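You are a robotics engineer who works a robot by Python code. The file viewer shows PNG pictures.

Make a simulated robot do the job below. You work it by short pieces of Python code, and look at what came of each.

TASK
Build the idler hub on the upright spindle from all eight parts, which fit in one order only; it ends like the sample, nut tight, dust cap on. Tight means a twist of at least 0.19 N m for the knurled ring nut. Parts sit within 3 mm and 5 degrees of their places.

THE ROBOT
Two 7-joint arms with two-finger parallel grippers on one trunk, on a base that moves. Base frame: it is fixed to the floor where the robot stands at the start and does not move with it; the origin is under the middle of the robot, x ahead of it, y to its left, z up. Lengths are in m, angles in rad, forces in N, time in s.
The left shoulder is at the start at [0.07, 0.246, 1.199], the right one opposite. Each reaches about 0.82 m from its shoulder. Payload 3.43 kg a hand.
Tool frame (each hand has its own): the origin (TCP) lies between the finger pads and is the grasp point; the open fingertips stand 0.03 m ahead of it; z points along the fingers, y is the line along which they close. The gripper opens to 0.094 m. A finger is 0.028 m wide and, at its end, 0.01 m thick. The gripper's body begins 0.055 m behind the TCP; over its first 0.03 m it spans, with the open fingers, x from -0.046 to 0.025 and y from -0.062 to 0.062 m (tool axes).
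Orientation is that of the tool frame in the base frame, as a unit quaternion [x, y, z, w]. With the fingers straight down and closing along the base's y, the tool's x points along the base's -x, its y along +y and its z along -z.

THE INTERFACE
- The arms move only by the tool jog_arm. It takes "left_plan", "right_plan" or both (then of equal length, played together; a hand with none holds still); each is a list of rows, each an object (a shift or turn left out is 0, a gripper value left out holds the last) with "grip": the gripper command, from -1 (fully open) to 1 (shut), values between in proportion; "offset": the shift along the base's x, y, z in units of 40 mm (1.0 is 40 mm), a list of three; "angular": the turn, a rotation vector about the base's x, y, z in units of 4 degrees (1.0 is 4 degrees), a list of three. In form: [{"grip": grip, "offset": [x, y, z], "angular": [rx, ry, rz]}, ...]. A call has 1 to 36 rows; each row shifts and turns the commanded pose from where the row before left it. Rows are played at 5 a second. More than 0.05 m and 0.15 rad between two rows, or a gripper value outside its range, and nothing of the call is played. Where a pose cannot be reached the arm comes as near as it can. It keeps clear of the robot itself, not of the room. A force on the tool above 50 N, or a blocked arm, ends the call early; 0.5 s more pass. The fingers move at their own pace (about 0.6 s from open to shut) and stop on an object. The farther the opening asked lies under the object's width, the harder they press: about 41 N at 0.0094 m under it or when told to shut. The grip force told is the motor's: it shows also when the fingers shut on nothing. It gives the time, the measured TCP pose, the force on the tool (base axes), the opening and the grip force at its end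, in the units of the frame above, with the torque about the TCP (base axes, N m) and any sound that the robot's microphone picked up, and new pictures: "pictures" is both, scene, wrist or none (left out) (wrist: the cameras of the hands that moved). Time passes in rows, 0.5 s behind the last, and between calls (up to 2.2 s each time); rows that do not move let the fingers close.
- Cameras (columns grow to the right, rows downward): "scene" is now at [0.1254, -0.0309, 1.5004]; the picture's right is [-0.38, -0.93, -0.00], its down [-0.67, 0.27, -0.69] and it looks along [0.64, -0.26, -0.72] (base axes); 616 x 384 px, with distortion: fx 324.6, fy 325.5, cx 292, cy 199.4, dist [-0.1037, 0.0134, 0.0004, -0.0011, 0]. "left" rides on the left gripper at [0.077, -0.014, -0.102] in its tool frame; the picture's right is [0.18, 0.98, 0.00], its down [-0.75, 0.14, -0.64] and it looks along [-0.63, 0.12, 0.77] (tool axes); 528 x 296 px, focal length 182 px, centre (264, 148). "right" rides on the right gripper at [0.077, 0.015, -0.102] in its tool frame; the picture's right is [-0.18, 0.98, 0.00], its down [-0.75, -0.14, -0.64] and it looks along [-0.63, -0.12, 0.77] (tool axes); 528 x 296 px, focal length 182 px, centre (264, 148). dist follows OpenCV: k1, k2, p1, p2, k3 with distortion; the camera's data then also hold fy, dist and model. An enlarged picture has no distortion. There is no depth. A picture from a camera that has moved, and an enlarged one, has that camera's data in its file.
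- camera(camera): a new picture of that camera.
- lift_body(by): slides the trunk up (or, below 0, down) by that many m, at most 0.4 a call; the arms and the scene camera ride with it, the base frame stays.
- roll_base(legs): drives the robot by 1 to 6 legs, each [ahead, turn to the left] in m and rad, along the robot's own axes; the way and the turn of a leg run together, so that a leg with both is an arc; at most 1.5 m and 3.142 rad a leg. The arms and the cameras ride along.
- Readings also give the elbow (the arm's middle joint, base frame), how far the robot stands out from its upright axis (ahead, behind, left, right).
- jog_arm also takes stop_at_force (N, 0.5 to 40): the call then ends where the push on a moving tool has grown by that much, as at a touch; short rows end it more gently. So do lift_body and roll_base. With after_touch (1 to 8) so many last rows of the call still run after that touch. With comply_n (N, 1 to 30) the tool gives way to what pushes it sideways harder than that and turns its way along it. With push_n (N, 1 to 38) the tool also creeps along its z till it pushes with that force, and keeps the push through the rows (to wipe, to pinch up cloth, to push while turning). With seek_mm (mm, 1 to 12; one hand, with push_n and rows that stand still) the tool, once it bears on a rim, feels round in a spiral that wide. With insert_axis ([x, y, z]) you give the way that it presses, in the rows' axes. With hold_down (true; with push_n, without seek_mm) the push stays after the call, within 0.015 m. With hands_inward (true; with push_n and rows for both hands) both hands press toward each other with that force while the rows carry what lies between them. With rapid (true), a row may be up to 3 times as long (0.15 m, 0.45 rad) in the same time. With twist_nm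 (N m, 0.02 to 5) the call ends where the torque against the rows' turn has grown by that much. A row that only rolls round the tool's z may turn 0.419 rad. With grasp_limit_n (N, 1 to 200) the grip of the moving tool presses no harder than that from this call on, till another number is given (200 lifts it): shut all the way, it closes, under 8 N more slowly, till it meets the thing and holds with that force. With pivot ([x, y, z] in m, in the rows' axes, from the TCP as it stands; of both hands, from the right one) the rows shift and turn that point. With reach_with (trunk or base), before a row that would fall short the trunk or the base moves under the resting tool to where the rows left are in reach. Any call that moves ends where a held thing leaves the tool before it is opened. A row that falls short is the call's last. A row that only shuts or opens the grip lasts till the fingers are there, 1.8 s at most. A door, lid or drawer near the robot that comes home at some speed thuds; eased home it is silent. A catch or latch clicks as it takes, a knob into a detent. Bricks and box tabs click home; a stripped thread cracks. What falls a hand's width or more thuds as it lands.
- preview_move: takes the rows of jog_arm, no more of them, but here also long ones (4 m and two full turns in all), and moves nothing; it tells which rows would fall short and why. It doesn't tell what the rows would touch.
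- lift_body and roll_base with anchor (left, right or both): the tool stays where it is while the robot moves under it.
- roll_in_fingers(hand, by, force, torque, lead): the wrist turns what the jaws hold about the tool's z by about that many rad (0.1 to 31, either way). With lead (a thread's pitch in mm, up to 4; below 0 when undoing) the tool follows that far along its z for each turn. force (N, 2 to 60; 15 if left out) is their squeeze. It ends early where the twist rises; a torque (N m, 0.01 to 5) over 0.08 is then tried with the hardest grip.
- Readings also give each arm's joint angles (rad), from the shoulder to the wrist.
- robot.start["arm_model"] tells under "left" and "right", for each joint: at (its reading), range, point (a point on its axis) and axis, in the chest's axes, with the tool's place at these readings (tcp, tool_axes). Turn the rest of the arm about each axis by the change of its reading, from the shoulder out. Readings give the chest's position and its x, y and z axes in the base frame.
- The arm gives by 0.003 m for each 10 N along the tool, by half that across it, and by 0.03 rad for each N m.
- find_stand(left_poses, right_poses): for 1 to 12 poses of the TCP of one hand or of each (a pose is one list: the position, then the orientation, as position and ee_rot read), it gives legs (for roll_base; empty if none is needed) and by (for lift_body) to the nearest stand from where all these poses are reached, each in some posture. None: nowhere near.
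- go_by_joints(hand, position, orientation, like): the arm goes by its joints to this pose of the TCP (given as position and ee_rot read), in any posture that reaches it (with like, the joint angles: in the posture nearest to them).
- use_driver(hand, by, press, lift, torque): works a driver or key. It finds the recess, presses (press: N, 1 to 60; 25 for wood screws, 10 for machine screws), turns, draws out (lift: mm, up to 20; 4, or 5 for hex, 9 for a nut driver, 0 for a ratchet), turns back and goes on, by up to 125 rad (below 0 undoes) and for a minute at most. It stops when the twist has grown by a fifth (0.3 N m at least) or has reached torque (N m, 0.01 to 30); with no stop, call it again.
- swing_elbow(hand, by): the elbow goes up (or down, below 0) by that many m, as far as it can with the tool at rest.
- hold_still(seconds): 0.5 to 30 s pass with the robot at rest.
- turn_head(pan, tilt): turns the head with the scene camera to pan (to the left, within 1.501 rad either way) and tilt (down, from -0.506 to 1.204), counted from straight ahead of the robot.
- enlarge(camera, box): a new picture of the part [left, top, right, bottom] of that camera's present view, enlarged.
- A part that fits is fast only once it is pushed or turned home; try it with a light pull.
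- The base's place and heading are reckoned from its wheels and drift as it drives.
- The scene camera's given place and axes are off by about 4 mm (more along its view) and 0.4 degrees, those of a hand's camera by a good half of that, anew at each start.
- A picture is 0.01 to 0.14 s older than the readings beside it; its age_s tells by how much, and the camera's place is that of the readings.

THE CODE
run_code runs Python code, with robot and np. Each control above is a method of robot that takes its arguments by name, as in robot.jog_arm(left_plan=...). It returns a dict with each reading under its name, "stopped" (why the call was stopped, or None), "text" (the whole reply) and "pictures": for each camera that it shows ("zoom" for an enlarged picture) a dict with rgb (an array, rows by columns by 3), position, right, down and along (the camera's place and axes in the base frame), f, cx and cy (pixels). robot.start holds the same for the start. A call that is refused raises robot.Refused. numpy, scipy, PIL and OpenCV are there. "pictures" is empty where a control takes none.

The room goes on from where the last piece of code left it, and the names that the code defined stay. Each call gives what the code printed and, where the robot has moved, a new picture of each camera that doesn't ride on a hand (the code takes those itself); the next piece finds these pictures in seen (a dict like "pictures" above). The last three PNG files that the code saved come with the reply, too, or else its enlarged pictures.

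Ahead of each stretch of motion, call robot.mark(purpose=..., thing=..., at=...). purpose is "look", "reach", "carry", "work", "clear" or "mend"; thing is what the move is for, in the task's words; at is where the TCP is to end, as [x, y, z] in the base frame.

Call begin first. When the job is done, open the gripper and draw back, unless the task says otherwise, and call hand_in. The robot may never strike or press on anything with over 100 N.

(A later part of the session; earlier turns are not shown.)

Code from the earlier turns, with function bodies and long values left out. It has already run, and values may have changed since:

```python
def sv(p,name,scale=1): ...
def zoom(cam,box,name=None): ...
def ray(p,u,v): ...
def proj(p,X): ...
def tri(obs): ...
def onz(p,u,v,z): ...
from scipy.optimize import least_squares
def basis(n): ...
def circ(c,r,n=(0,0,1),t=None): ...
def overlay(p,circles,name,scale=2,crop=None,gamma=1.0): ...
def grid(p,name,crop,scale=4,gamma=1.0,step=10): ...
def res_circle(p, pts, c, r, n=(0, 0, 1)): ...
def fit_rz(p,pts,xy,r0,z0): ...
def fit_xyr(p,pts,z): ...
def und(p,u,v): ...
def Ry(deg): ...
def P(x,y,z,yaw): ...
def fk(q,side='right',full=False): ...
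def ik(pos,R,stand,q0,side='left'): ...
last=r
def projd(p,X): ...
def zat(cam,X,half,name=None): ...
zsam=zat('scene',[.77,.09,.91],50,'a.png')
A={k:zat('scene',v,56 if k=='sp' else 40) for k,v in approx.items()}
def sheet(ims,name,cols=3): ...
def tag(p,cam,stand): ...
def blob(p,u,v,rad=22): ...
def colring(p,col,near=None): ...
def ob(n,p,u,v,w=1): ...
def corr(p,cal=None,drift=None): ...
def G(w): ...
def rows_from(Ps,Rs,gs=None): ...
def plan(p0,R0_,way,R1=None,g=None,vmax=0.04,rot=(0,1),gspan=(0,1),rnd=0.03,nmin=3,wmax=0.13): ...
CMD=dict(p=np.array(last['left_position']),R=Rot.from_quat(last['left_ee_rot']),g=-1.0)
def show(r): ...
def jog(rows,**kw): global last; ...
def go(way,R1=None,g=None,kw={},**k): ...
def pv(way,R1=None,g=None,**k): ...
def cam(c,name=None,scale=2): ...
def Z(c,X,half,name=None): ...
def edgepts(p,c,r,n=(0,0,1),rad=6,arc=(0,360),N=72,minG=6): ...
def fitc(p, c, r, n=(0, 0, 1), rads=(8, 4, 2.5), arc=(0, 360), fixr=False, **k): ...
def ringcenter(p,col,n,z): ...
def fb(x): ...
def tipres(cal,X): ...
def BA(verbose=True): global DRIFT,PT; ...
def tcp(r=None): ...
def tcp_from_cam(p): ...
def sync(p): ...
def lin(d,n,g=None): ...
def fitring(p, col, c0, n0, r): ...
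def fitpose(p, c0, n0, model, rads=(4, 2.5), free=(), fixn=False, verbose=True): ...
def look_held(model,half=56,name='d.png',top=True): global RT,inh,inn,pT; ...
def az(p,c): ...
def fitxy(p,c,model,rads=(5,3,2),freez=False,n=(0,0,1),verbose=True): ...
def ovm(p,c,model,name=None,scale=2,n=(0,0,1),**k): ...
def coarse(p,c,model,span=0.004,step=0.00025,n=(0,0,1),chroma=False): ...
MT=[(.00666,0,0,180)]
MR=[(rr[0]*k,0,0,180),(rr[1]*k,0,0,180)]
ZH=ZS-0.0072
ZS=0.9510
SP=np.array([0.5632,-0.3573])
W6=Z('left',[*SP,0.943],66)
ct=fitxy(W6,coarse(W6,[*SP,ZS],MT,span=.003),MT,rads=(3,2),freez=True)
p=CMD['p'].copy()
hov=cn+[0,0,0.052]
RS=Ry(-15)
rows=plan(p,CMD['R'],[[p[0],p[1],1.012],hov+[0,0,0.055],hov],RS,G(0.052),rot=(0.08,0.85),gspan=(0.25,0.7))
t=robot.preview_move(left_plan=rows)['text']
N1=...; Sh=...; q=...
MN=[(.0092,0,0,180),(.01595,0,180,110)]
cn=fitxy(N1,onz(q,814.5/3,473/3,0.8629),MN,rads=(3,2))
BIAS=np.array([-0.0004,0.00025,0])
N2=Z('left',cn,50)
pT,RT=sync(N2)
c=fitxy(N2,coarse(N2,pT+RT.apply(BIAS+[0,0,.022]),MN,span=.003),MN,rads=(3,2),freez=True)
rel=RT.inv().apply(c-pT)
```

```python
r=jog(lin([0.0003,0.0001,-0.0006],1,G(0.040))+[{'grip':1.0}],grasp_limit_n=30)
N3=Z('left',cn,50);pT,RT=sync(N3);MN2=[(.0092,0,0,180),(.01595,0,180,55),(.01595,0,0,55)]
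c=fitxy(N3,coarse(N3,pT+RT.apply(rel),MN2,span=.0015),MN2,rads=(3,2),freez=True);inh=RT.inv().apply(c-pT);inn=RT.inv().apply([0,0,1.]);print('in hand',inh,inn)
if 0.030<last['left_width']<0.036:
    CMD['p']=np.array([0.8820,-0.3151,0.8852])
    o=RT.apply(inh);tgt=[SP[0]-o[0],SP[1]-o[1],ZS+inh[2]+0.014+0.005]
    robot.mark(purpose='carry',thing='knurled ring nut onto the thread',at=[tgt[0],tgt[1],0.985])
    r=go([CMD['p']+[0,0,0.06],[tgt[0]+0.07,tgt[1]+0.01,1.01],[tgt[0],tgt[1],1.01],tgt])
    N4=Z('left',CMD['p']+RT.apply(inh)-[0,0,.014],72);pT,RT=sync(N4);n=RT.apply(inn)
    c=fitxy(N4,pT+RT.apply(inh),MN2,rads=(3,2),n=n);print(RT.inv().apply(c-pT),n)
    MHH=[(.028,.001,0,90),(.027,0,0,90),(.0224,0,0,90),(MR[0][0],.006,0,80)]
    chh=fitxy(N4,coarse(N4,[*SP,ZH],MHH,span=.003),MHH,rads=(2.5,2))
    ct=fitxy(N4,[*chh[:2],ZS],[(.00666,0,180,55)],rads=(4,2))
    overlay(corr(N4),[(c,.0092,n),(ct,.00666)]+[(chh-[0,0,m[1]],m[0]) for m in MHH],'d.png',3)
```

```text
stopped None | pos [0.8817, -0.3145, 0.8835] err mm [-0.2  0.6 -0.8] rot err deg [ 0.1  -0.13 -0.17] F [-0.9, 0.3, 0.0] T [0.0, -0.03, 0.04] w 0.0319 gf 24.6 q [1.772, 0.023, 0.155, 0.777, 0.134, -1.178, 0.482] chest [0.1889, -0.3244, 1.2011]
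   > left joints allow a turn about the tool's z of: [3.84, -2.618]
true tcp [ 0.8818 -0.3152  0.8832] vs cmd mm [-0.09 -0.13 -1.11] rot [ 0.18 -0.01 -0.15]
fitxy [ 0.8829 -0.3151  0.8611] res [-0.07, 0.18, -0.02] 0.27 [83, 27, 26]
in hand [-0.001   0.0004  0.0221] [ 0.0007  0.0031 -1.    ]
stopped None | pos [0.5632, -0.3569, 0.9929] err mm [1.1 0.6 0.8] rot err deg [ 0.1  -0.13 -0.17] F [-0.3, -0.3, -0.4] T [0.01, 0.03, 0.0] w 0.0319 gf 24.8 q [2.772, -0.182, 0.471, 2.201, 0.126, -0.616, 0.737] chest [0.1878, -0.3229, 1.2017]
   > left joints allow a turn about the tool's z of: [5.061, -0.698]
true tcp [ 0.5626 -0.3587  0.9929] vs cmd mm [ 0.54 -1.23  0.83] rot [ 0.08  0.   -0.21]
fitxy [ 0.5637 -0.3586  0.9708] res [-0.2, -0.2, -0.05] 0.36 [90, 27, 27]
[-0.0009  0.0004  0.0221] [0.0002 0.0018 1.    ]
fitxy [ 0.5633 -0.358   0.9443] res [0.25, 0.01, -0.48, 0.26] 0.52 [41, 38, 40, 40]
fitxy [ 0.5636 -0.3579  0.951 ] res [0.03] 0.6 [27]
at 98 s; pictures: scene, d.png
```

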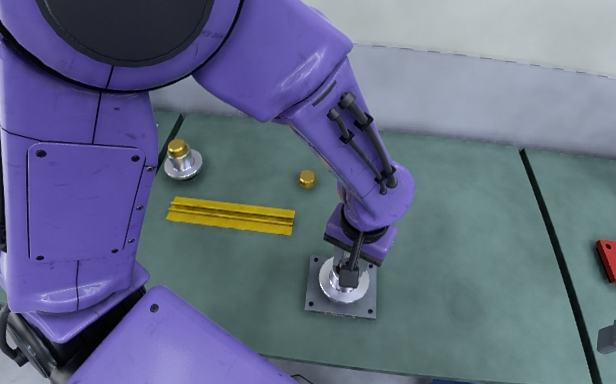

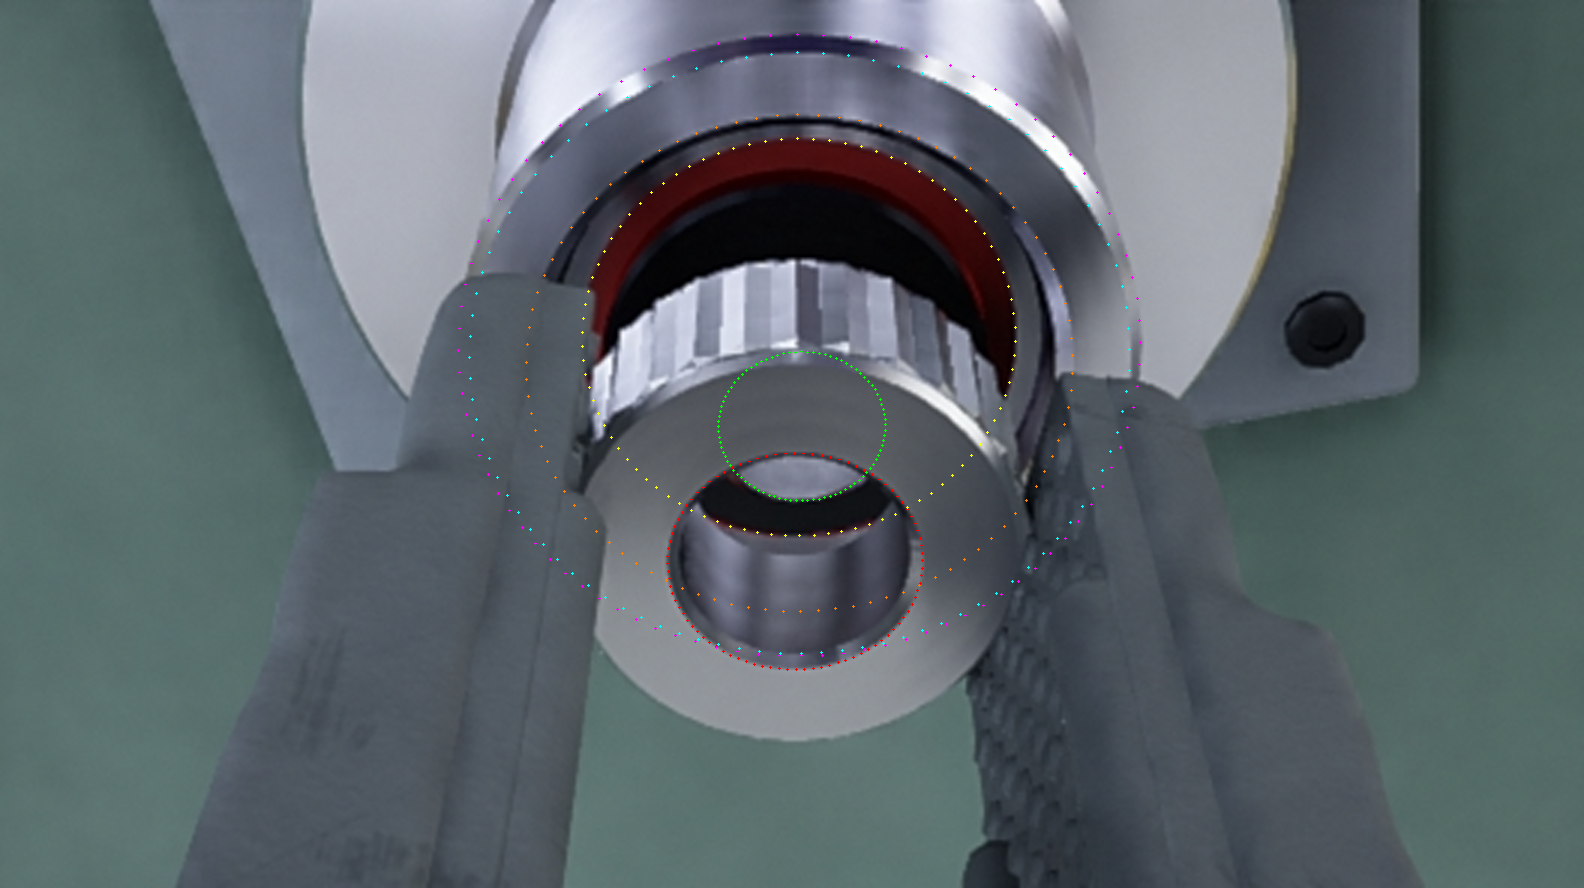

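```python
CMD['p']=pT.copy()
r=jog(lin([-0.0002,0.00065,-0.004],1)+lin([0,0,-0.012],6),stop_at_force=5)
def look_nut(name='d.png',zguess=None):
    global pT,RT
    p=Z('left',[*SP,0.955],66);pT,RT=sync(p)
    c0=pT+RT.apply(inh) if zguess is None else np.array([*(pT+RT.apply(inh))[:2],zguess])
    c,n,_=fitpose(p,coarse(p,c0,MN2,span=.003),[0,0,1],MN2,rads=(4,3,2));print('nut in hand',RT.inv().apply(c-pT))
    h=fitxy(p,coarse(p,[*c[:2],ZH],MHH[:3],span=.003),MHH[:3],rads=(2.5,2));print('nut - hub mm',(c-h)*1000)
    overlay(corr(p),[(c,.0092,n),(c,.01595,n),([*h[:2],ZS],.00666)]+[(h-[0,0,m[1]],m[0]) for m in MHH[:1]],name,3)
    return p,c,n,h
N5,c,n,h=look_nut()
```

```text
stopped stopped in row 4 (left hand): the force on the tool changed by as much as was asked; the commanded pose now lies on the row's line, as far along as the tool got | pos [0.5631, -0.3564, 0.9848] err mm [0.7 1.7 7.9] rot err deg [ 0.11 -0.01 -0.17] F [-0.5, 0.5, -0.1] T [-0.01, 0.01, 0.03] w 0.0319 gf 24.3 q [2.756, -0.19, 0.468, 2.203, 0.12, -0.593, 0.73] chest [0.1878, -0.323, 1.2016]
   > left joints allow a turn about the tool's z of: [5.061, -0.524]
   > stopped in row 4 (left hand): the force on the tool changed by as much as was asked; the commanded pose now lies on the row's line, as far along as the tool got
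true tcp [ 0.5617 -0.3568  0.9855] vs cmd mm [-0.71  1.3   8.59] rot [ 0.09  0.01 -0.2 ]
fit [ 0.5628 -0.3566  0.9631] [ 0.0024 -0.0025  1.    ] radii [ 9.2  15.95 15.95] res 0.19 0.62 [89, 27, 24]
nut in hand [-0.001   0.0004  0.0224]
fitxy [ 0.5625 -0.3565  0.9443] res [0.21, -0.04, -0.04] 0.59 [30, 32, 36]
nut - hub mm [ 0.3567 -0.1629 18.7552]
at 100 s; pictures: scene, d.png
```

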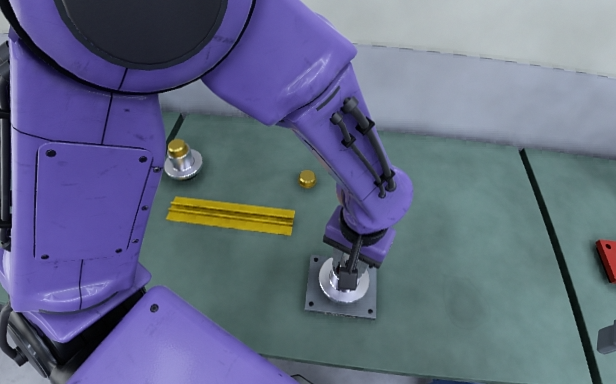

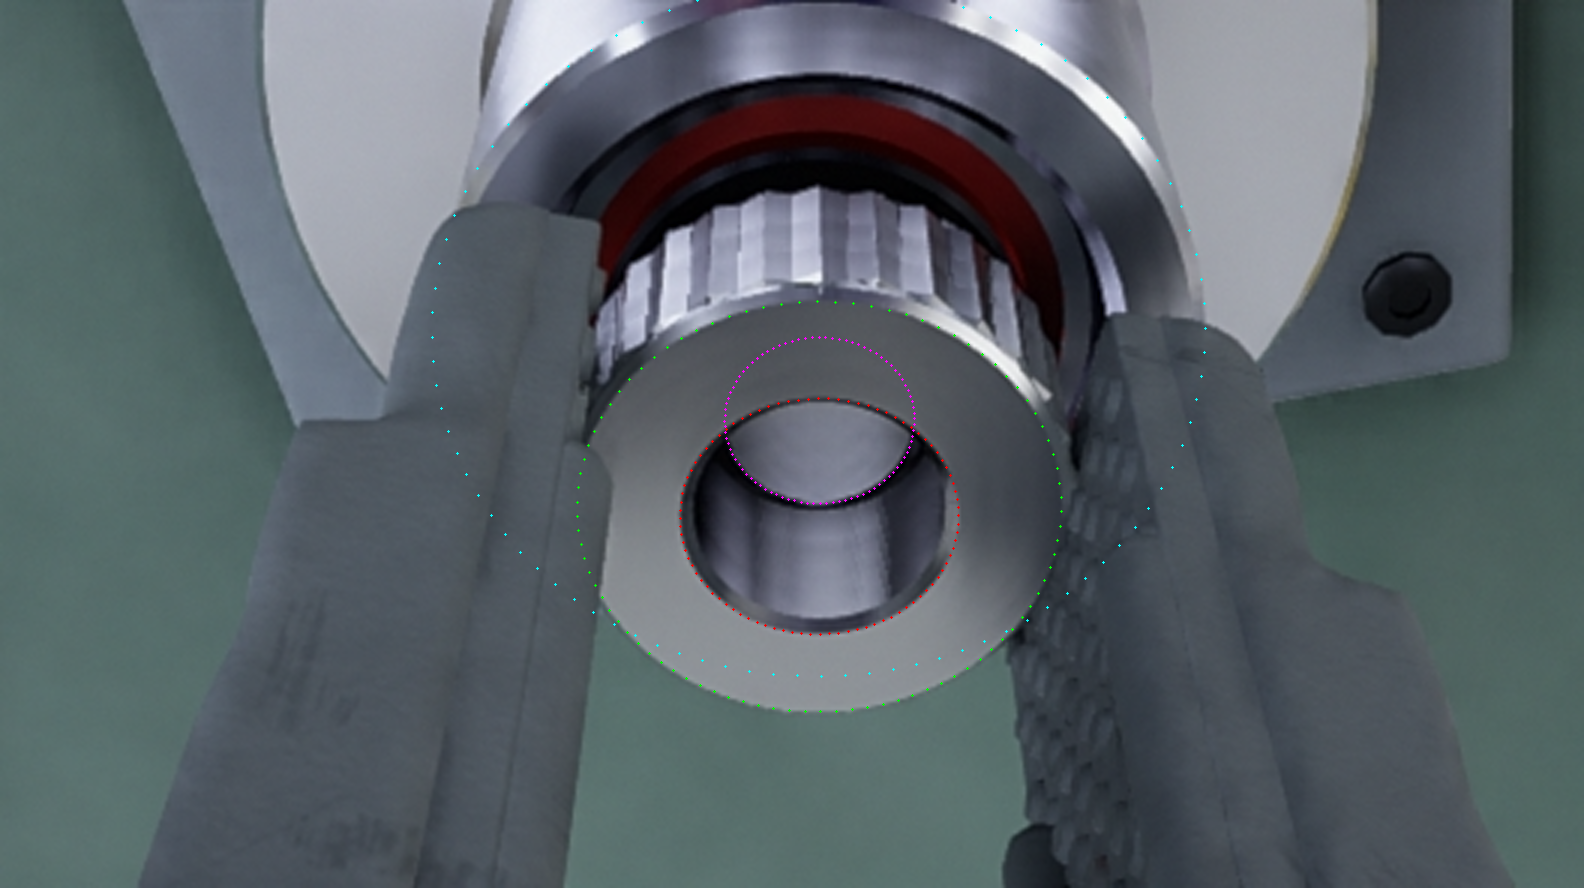

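```python
CMD['p']=pT.copy()
robot.mark(purpose='work',thing='screw the knurled ring nut down',at=[SP[0],SP[1],0.978])
rows=[{'angular':[0,0,-2.1]} for _ in range(24)]
print(robot.preview_move(left_plan=rows)['text'])
r=jog(rows,push_n=5,twist_nm=0.25,pivot=[0.0005,0.0,-0.029])
print(r['text'])
N6,c,n,h=look_nut()
```

```text
every row is in reach
stopped None | pos [0.5608, -0.3565, 0.9847] err mm [-0.9  0.3 -0.8] rot err deg [-0.15  0.29  0.02] F [-2.8, -0.1, 5.6] T [0.04, 0.02, 0.01] w 0.0319 gf 25.0 q [2.276, 0.45, 0.836, 2.197, -0.894, -1.105, -1.784] chest [0.1879, -0.324, 1.2021]
   > left joints allow a turn about the tool's z of: [1.396, -4.014]
t: 104.8
left_position: [0.5608, -0.3565, 0.9847]
left_ee_rot: [0.95, -0.314, -0.002, 0.002]
left_ft_force: [-2.8, -0.1, 5.6]
left_torque: [0.04, 0.02, 0.01]
left_width: 0.0319
left_finger_force: 25.0
left_joint angles: [2.276, 0.45, 0.836, 2.197, -0.894, -1.105, -1.784]
left_elbow: [0.572, -0.0763, 1.3626]
right_position: [0.4378, -0.7044, 1.1549]
right_ee_rot: [0.155, 0.988, 0.001, 0.002]
right_ft_force: [0.9, -1.0, -0.1]
right_torque: [0.0, 0.01, -0.06]
right_width: 0.0938
right_finger_force: 0.0
right_joint angles: [2.957, 1.253, 0.593, 2.264, -0.396, -2.037, 1.518]
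right_elbow: [0.1389, -0.8482, 1.3023]
left joints allow a turn about the tool's z of: [1.396, -4.014]
trunk travel left (down, up): [-0.782, 0.058]
robot x, y, heading: [0.1897, -0.3246, -0.311]
stands out: [0.468, 0.272, 0.426, 0.593]
chest position: [0.1879, -0.324, 1.2021]
chest axes: [[0.9515, -0.3076, 0.0007], [0.3076, 0.9515, 0.0003], [-0.0007, -0.0001, 1.0]]
head pan, tilt: [0.578, 0.949]
true tcp [ 0.5617 -0.3582  0.9843] vs cmd mm [-0.03 -1.47 -1.17] rot [-0.07  0.12 -0.07]
fit [ 0.5601 -0.3578  0.9611] [ 0.0093 -0.0044  0.9999] radii [ 9.2  15.95 15.95] res 0.31 1.14 [90, 27, 27]
nut in hand [-0.0015  0.0005  0.0232]
fitxy [ 0.5613 -0.3581  0.9443] res [0.08, -0.04, -0.03] 0.53 [34, 38, 38]
nut - hub mm [-1.1608  0.382  16.8484]
at 105 s; pictures: scene, d.png
```

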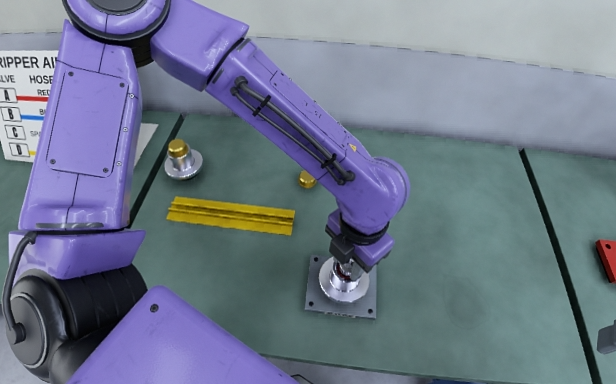

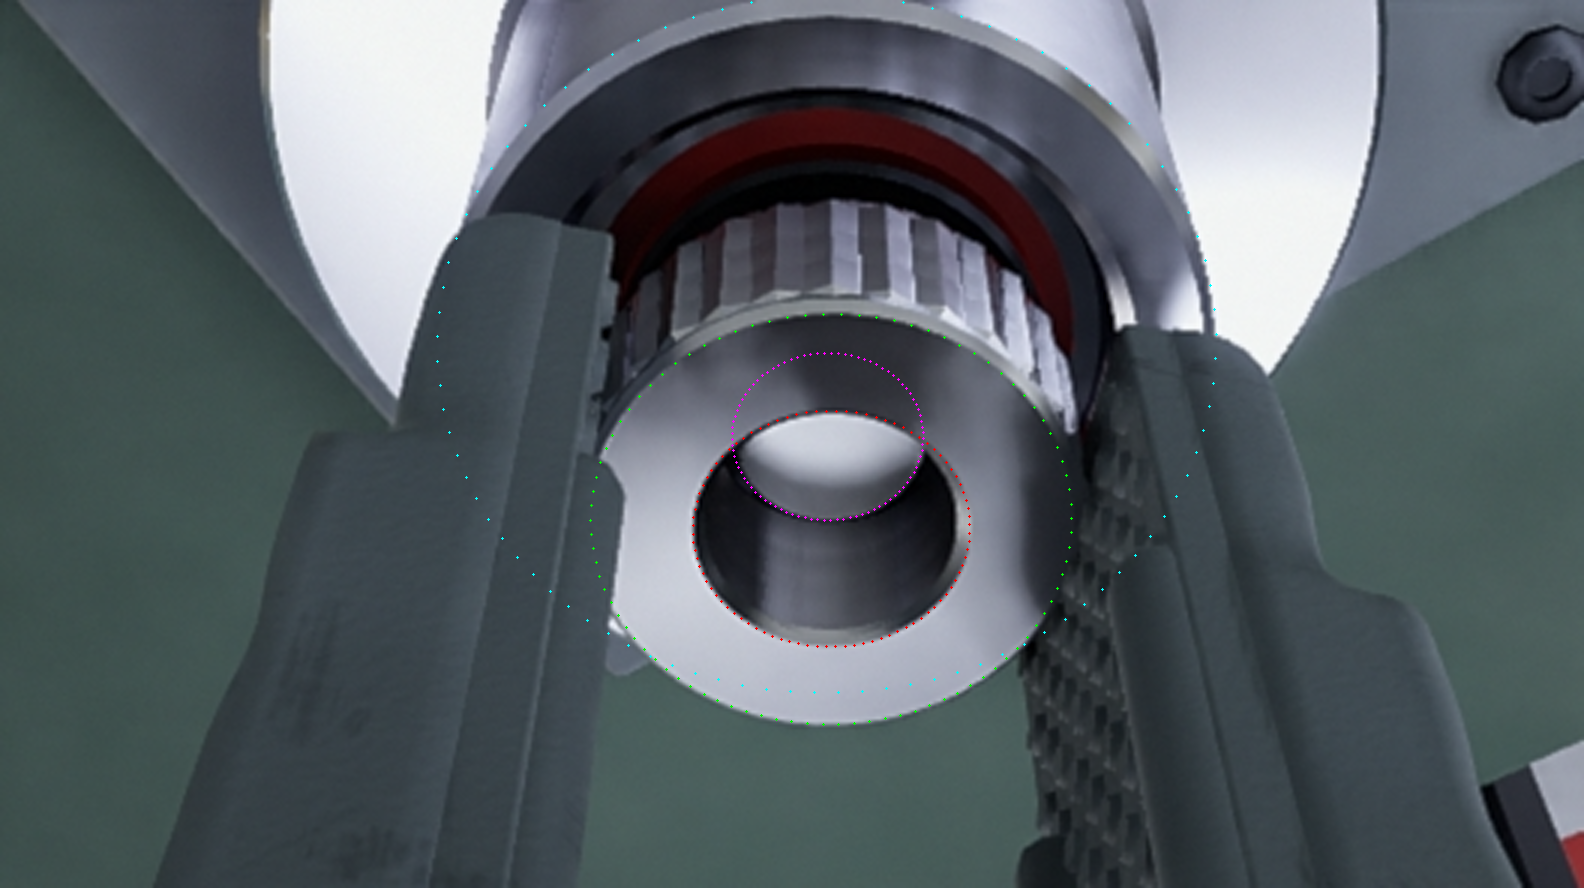

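```python
r=robot.roll_in_fingers(hand='left',by=14,force=20,torque=0.32,lead=1.5);last=r;print(r['text'])
CMD['p'],CMD['R']=tcp(r);CMD['g']=G(r['left_width'])
N7,c,n,h=look_nut()
```

```text
t: 140.8
left_position: [0.5624, -0.355, 0.9805]
left_ee_rot: [0.861, 0.509, -0.007, -0.001]
left_ft_force: [1.2, -0.4, -0.3]
left_mean force: [0.06, 0.4, 0.63]
left_torque: [0.03, 0.03, -0.01]
left_width: 0.0489
left_finger_force: 0.1
left_joint angles: [2.649, -0.023, 0.518, 2.197, -0.25, -0.625, -0.77]
left_elbow: [0.4745, -0.1801, 1.4443]
right_position: [0.4393, -0.7059, 1.155]
right_ee_rot: [0.154, 0.988, 0.001, 0.001]
right_ft_force: [0.7, -0.7, -0.1]
right_mean force: [-0.29, 0.17, -0.1]
right_torque: [0.0, -0.02, 0.0]
right_width: 0.0938
right_finger_force: 0.1
right_joint angles: [2.957, 1.253, 0.593, 2.264, -0.396, -2.037, 1.518]
right_elbow: [0.1335, -0.8483, 1.3021]
trunk travel left (down, up): [-0.782, 0.058]
robot x, y, heading: [0.1897, -0.3245, -0.311]
stands out: [0.427, 0.272, 0.309, 0.592]
chest position: [0.1883, -0.3232, 1.2015]
chest axes: [[0.9515, -0.3076, -0.0002], [0.3076, 0.9515, 0.0001], [0.0001, -0.0002, 1.0]]
head pan, tilt: [0.578, 0.949]
fingers rolled: 13.998
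strokes: 6
true tcp [ 0.5622 -0.3573  0.9814] vs cmd mm [-0.22 -2.28  0.93] rot [-0.1  -0.08  0.04]
fit [ 0.5616 -0.3586  0.9585] [0.0044 0.0158 0.9999] radii [ 9.2  15.95 15.95] res 0.33 1.43 [90, 27, 25]
nut in hand [-0.0012  0.0003  0.0229]
fitxy [ 0.562  -0.3577  0.9443] res [0.25, 0.03, -0.27] 0.72 [32, 40, 45]
nut - hub mm [-0.4454 -0.8939 14.2198]
at 141 s; pictures: scene, d.png
```

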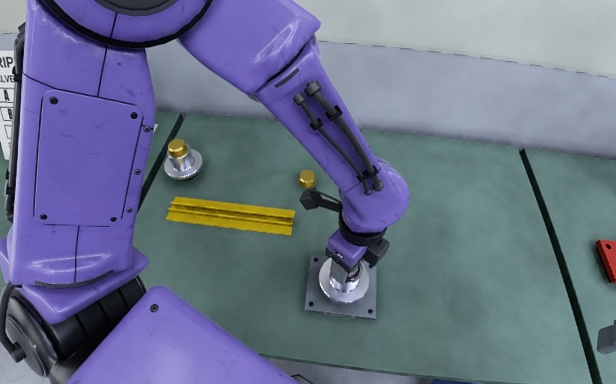

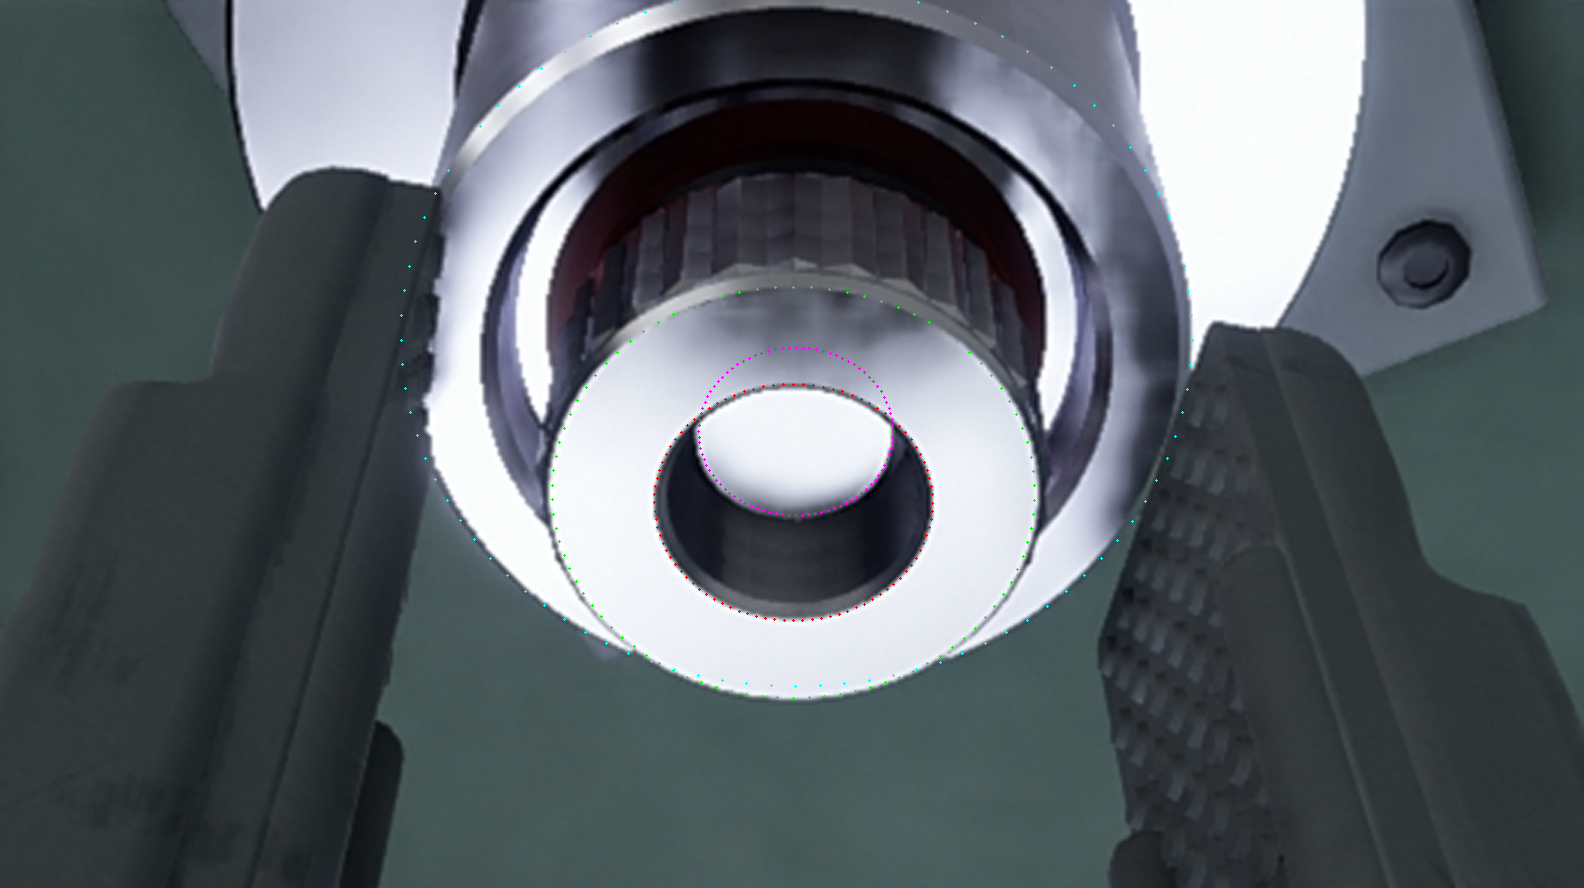

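```python
r=robot.roll_in_fingers(hand='left',by=21,force=20,torque=0.32,lead=1.5);last=r;print(r['text'])
CMD['p'],CMD['R']=tcp(r);CMD['g']=G(r['left_width'])
N8,c,n,h=look_nut()
```

```text
t: 169.5
left_position: [0.5625, -0.3564, 0.9784]
left_ee_rot: [0.923, 0.385, -0.004, -0.002]
left_ft_force: [0.7, 0.0, 0.2]
left_mean force: [-0.2, 0.25, -0.21]
left_torque: [-0.03, 0.02, 0.01]
left_width: 0.0499
left_finger_force: 0.1
left_joint angles: [2.615, 0.012, 0.536, 2.192, -0.346, -0.646, -0.958]
left_elbow: [0.4862, -0.1765, 1.4386]
right_position: [0.4393, -0.706, 1.1549]
right_ee_rot: [0.155, 0.988, 0.001, 0.001]
right_ft_force: [-1.0, -0.3, 0.5]
right_mean force: [-0.01, -0.04, 0.09]
right_torque: [0.01, 0.04, 0.0]
right_width: 0.0938
right_finger_force: 0.1
right_joint angles: [2.957, 1.253, 0.593, 2.264, -0.396, -2.037, 1.518]
right_elbow: [0.1383, -0.8501, 1.2997]
trunk travel left (down, up): [-0.782, 0.058]
robot x, y, heading: [0.1897, -0.3245, -0.311]
stands out: [0.427, 0.272, 0.311, 0.593]
chest position: [0.1883, -0.3233, 1.2015]
chest axes: [[0.9515, -0.3077, -0.0002], [0.3077, 0.9515, 0.0002], [0.0001, -0.0002, 1.0]]
head pan, tilt: [0.578, 0.949]
fingers rolled: 7.575
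strokes: 6
stopped: the twist at the wrist rose to the torque asked for
true tcp [ 0.5635 -0.3563  0.978 ] vs cmd mm [ 0.95  0.12 -0.4 ] rot [ 0.08  0.05 -0.1 ]
fit [ 0.5621 -0.3576  0.9561] [0.013  0.017  0.9998] radii [ 9.2  15.95 15.95] res 0.21 0.73 [90, 27, 27]
nut in hand [-0.0017  0.0002  0.0219]
fitxy [ 0.5629 -0.3566  0.9443] res [0.04, 0.01, -0.28] 0.53 [30, 34, 45]
nut - hub mm [-0.7582 -0.9912 11.8466]
at 170 s; pictures: scene, d.png
```

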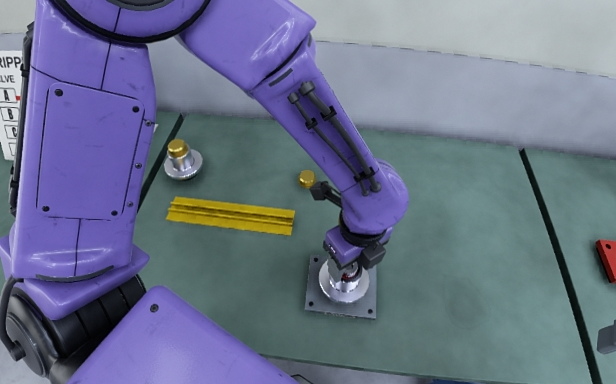

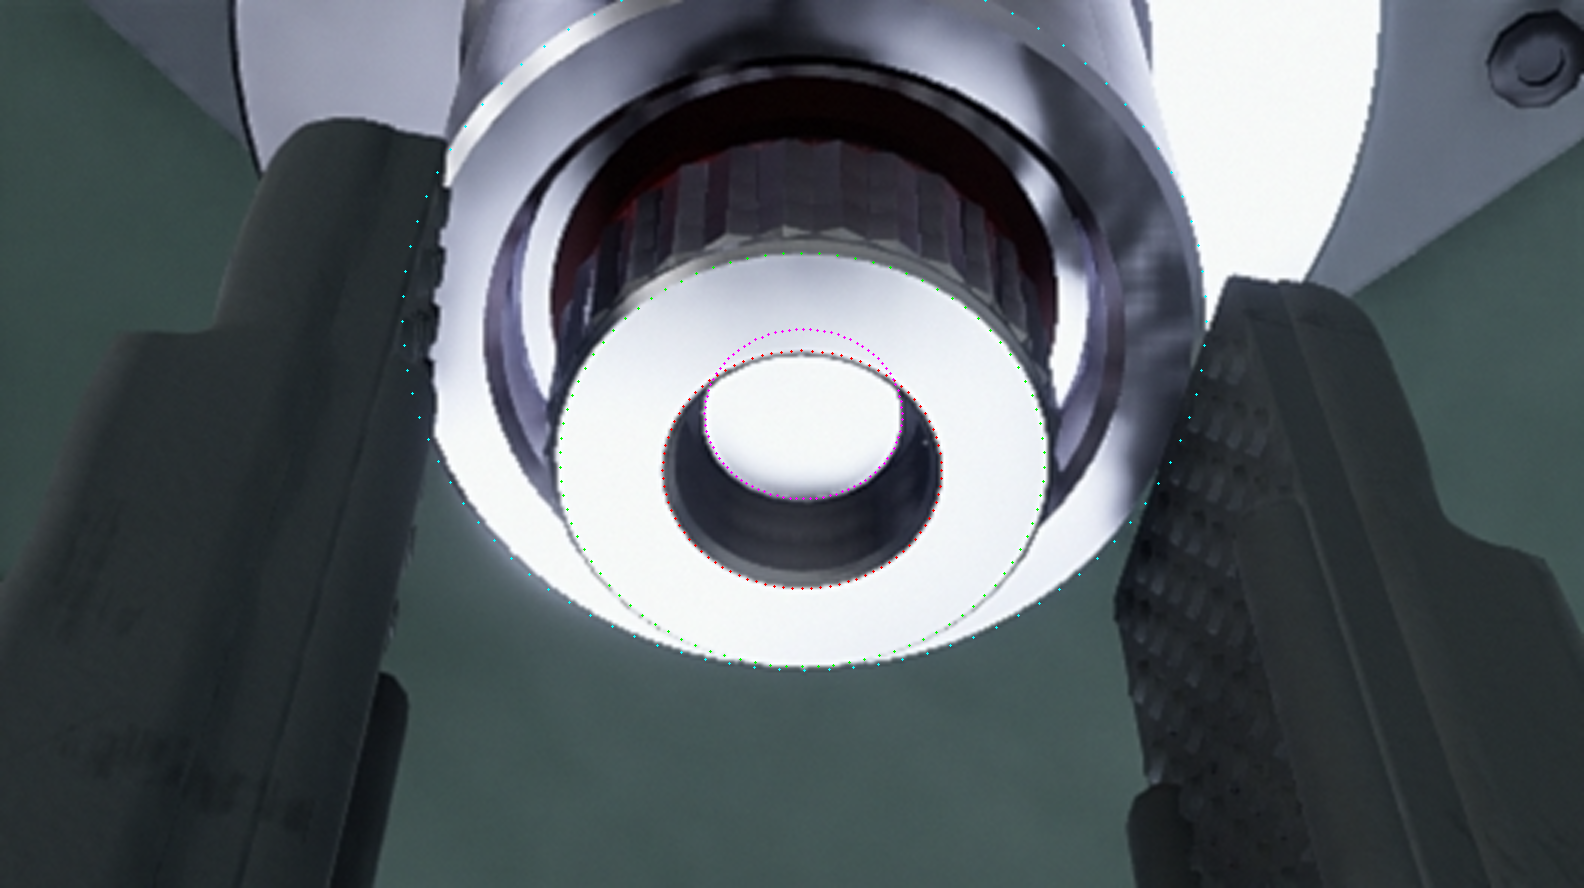

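```python
q=corr(N2);c=fitxy(N2,[0.8831,-0.3164,0.8637],MN,rads=(2,))
print('nut bore lower edge',fit_rz(q,np.array([(650,410),(700,456),(782,476),(860,458),(918,402)])/3,c[:2],.0083,.85),'upper',fit_rz(q,np.array([(617,475),(660,570),(782,614),(900,575),(947,475)])/3,c[:2],.0083,.862),c)
q=corr(N8);pts=np.array([(558,460),(600,580),(700,648),(803,668),(905,648),(1005,580),(1047,455),(980,315),(803,252),(625,320)])/3
print('nut top',fit_rz(q,pts,h[:2],.016,.957),'spindle top',fit_rz(q,np.array([(704,415),(730,472),(803,500),(875,473),(902,415)])/3,h[:2],.0067,.951))
grid(A['cap'],'a.png',[220,100,400,270],5,0.7);grid(zsam,'b.png',[190,90,470,370],3,0.7)
Cc=Z('right',PT['cap'],44,'c.png')
```

```text
fitxy [ 0.8831 -0.3164  0.8637] res [-0.17, 0.05] 0.27 [89, 55]
nut bore lower edge (np.float64(16.5), np.float64(0.8496), 1.1) upper (np.float64(16.6), np.float64(0.8629), 0.9) [ 0.8831 -0.3164  0.8637]
nut top (np.float64(31.9), np.float64(0.9583), 0.9) spindle top (np.float64(13.3), np.float64(0.9513), 0.3)
at 170 s; pictures: a.png, b.png, c.png
```

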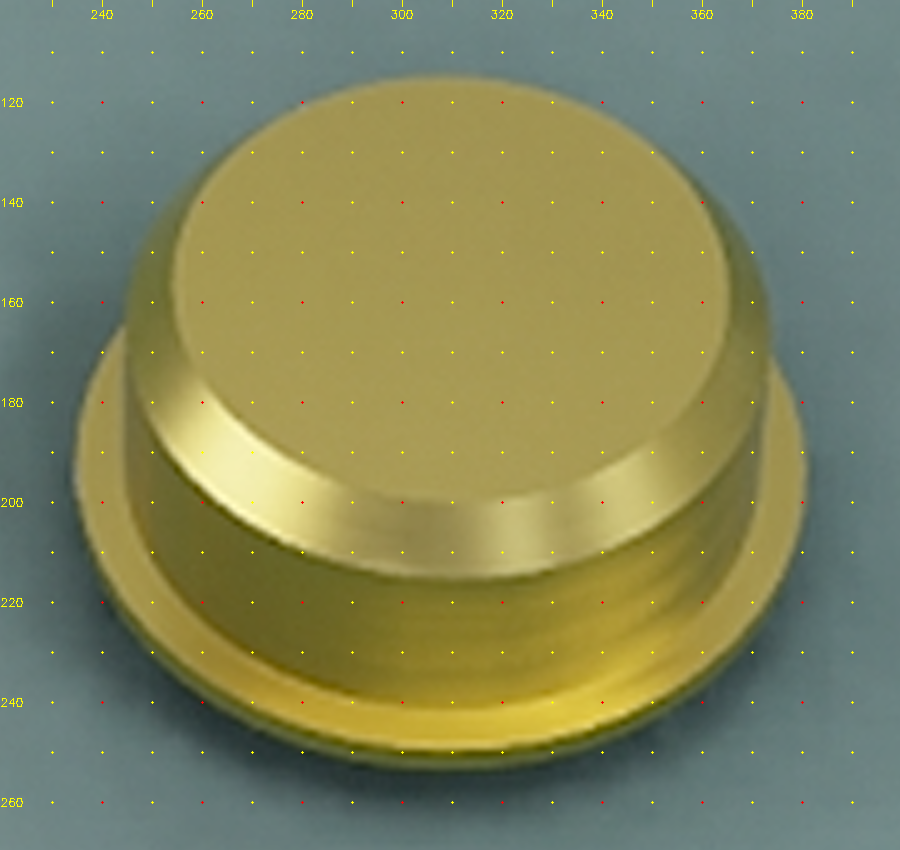

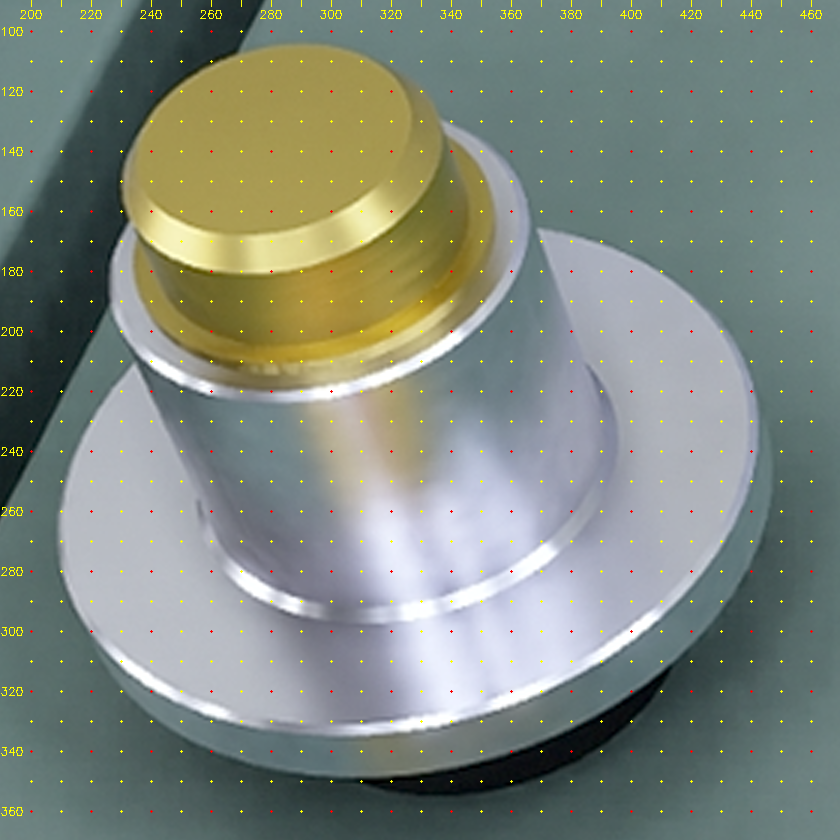

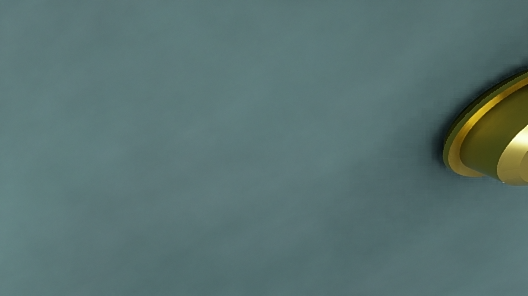

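```python
def cen(p,c0,model,span=.002):
    c=fitxy(p,coarse(p,c0,model,span=span),model,rads=(2.5,2),verbose=True);return c
def relz(views):
    # views: (picture, reference centre, part centre); each view is shifted so that the references coincide
    Am=np.zeros((3,3));b=np.zeros(3)
    for p,ref,c in views:
        o=corr(p)['position']-ref;d=(c-ref)-o;d/=np.linalg.norm(d);M=np.eye(3)-np.outer(d,d);Am+=M;b+=M@o
    return np.linalg.solve(Am,b)*1000
t1=cen(W6,[.5629,-.358,ZS],MT);w1=cen(W6,t1-[0,0,.009],[(.016,.0005,180,90)],.001);r1=cen(W6,t1-[0,0,.0125],[(MR[0][0],0,90,40),(MR[0][0],0,-90,40)],.001)
t2=cen(Sh,[*SP,ZS],MT,.003);w2=cen(Sh,t2-[0,0,.009],[(.016,.0005,180,90)],.001);r2=cen(Sh,t2-[0,0,.0125],[(MR[0][0],0,180,130)],.001)
print('washer',relz([(W6,t1,w1),(Sh,t2,w2)]),'red',relz([(W6,t1,r1),(Sh,t2,r2)]))
Sn=Z('scene',[*SP,.945],40)
sheet([overlay(corr(Sh),[(t2,.00666),(w2-[0,0,.0005],.016),(r2,MR[0][0])],None,4,[180,50,430,280]),overlay(corr(Sn),[],None,4,[180,70,430,300],.7)],'d.png',2)
```

```text
fitxy [ 0.5629 -0.3578  0.951 ] res [-0.01] 0.25 [89]
fitxy [ 0.5631 -0.3579  0.942 ] res [-0.0] 1.08 [45]
fitxy [ 0.563  -0.3573  0.9385] res [-0.26, -0.23] 0.27 [20, 20]
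fitxy [ 0.5641 -0.357   0.951 ] res [0.18] 1.25 [89]
fitxy [ 0.5645 -0.3573  0.942 ] res [-0.12] 1.12 [45]
fitxy [ 0.5638 -0.3568  0.9385] res [0.03] 0.26 [65]
washer [ 0.3037 -0.1722 -9.0149] red [  0.1462   0.1346 -13.2885]
at 170 s; pictures: d.png
```

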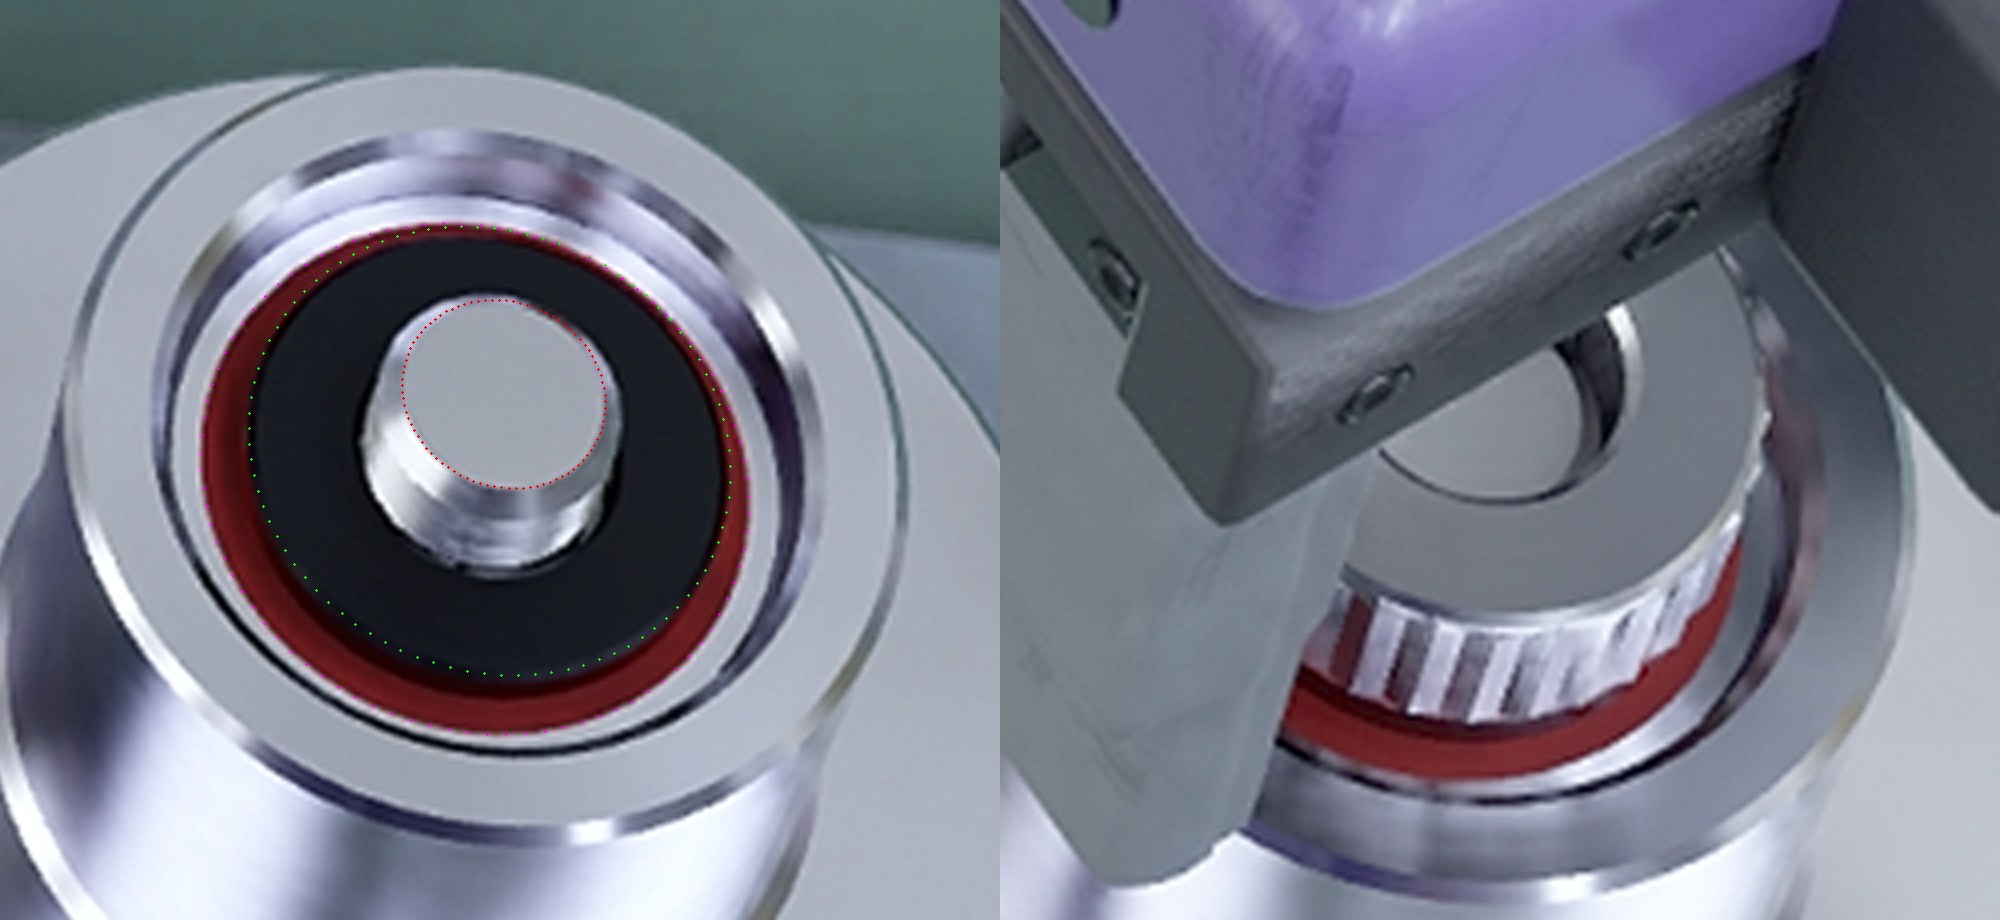

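```python
def cxy(p,pts,r,z):
    q=corr(p);s=least_squares(lambda x:res_circle(q,pts,[x[0],x[1],z],r),SP,x_scale=1e-3);print(s.x,np.abs(s.fun).max());return np.array([*s.x,z])
n1=cen(N8,[*h[:2],.958],[(.01595,0,0,180),(.0092,0,0,180)],.0015)
t1=cxy(N8,np.array([(704,415),(730,472),(803,500),(875,473),(902,415)])/3,.00666,ZS)
r1=cen(N8,t1-[0,0,.013],[(MR[0][0],0,65,25),(MR[0][0],0,-65,25)],.001)
r2=cen(Sn,[*SP,ZS-.013],[(MR[0][0],0,30,50)],.002)
n2=cen(Sn,[*r2[:2],.958],[(.01595,0,55,65),(.0092,0,40,80)],.0015)
print('nut top over red top',relz([(N8,r1,n1),(Sn,r2,n2)]))
overlay(corr(Sn),[(n2,.01595),(n2,.0092),(r2,MR[0][0]),(n2-[0,0,.0138],.0168)],'d.png',5,[220,110,420,300],.7)
```

```text
fitxy [ 0.5628 -0.3566  0.958 ] res [-0.14, -0.51] 0.78 [90, 90]
[ 0.5628 -0.3568] 0.13038380021269516
fitxy [ 0.5629 -0.3565  0.938 ] res [-0.02, -0.01] 0.22 [12, 12]
fitxy [ 0.5636 -0.3586  0.938 ] res [-0.05] 0.95 [25]
fitxy [ 0.5641 -0.3569  0.958 ] res [0.43, -0.74] 1.14 [32, 36]
nut top over red top [ 0.1895  1.2622 21.4508]
at 170 s; pictures: d.png
```

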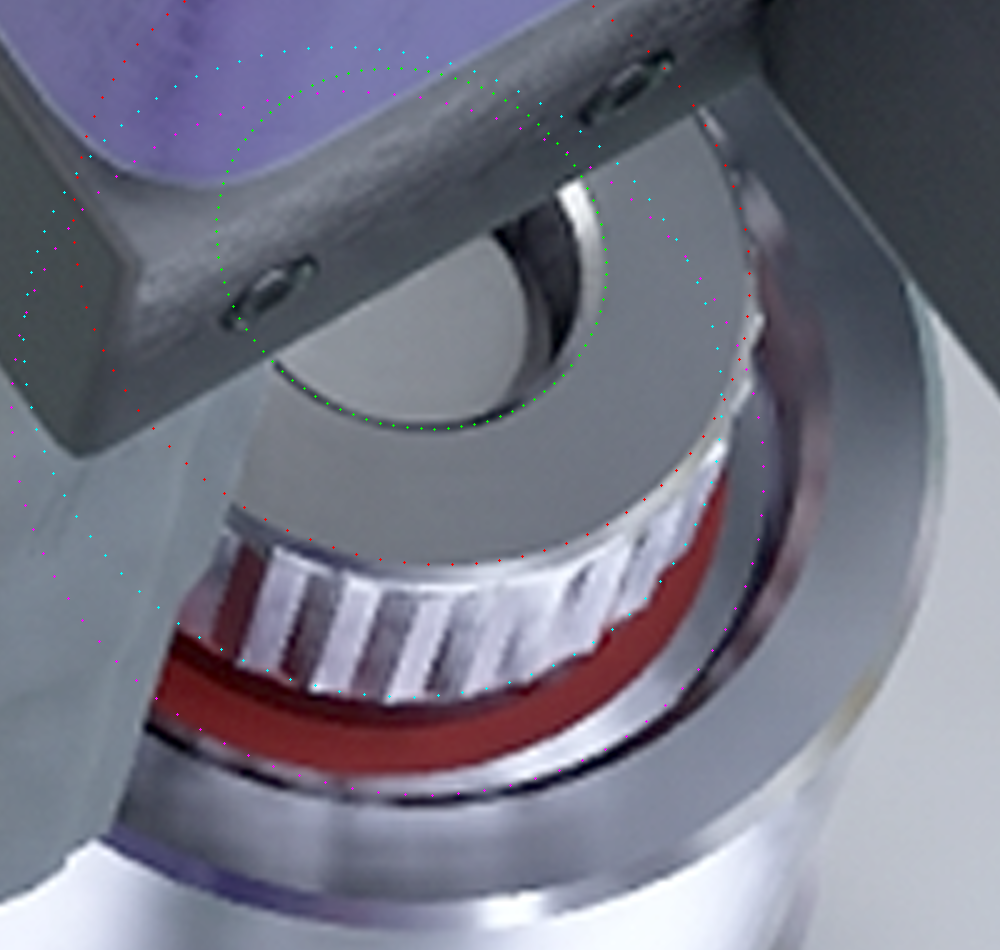

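```python
CMD['p']=np.array([0.5628,-0.3566,0.9782]);CMD['R']=RT;p=CMD['p'].copy();cc=PT['cap'].copy();hov=cc+[0,0,0.048];RS=Ry(-135)
rows=plan(p,CMD['R'],[[p[0],p[1],1.02],hov+[0,0,0.055],hov],RS,G(0.062),rot=(0.1,0.85),gspan=(0.15,0.7))
t=robot.preview_move(left_plan=rows)['text'];print(len(rows),t)
if 'every row' in t:
    robot.mark(purpose='reach',thing='gold dust cap',at=list(cc+[0,0,0.015]))
    r=jog(rows)
    Q1=Z('left',cc-[0,0,.008],60);pT,RT=sync(Q1);q=corr(Q1)
    MCp=[(.018,0,0,180),(.021,.003,0,90),(.024,.017,0,90)]
    c=coarse(Q1,cc,MCp);c=fitxy(Q1,c,MCp,rads=(3,2))
    ovm(Q1,c,MCp+[(.021,.017)],'d.png',3)
    Sh2=Z('scene',[*SP,.93],44,'b.png')
```

```text
13 every row is in reach
stopped None | pos [0.8186, -0.2235, 0.9195] err mm [0.9 0.6 0. ] rot err deg [0.06 0.15 0.18] F [0.0, 0.3, -0.5] T [-0.02, 0.01, 0.0] w 0.0611 gf 0.0 q [2.128, 0.4, 0.3, 1.442, -0.396, -0.963, -1.48] chest [0.1883, -0.3231, 1.2015]
   > left joints allow a turn about the tool's z of: [1.92, -5.236]
true tcp [ 0.8177 -0.2223  0.921 ] vs cmd mm [0.01 1.75 1.49] rot [-0.03  0.31  0.28]
fitxy [ 0.814  -0.2238  0.8715] res [-0.12, 0.39, 0.88] 1.43 [59, 45, 45]
at 173 s; pictures: scene, d.png, b.png
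```

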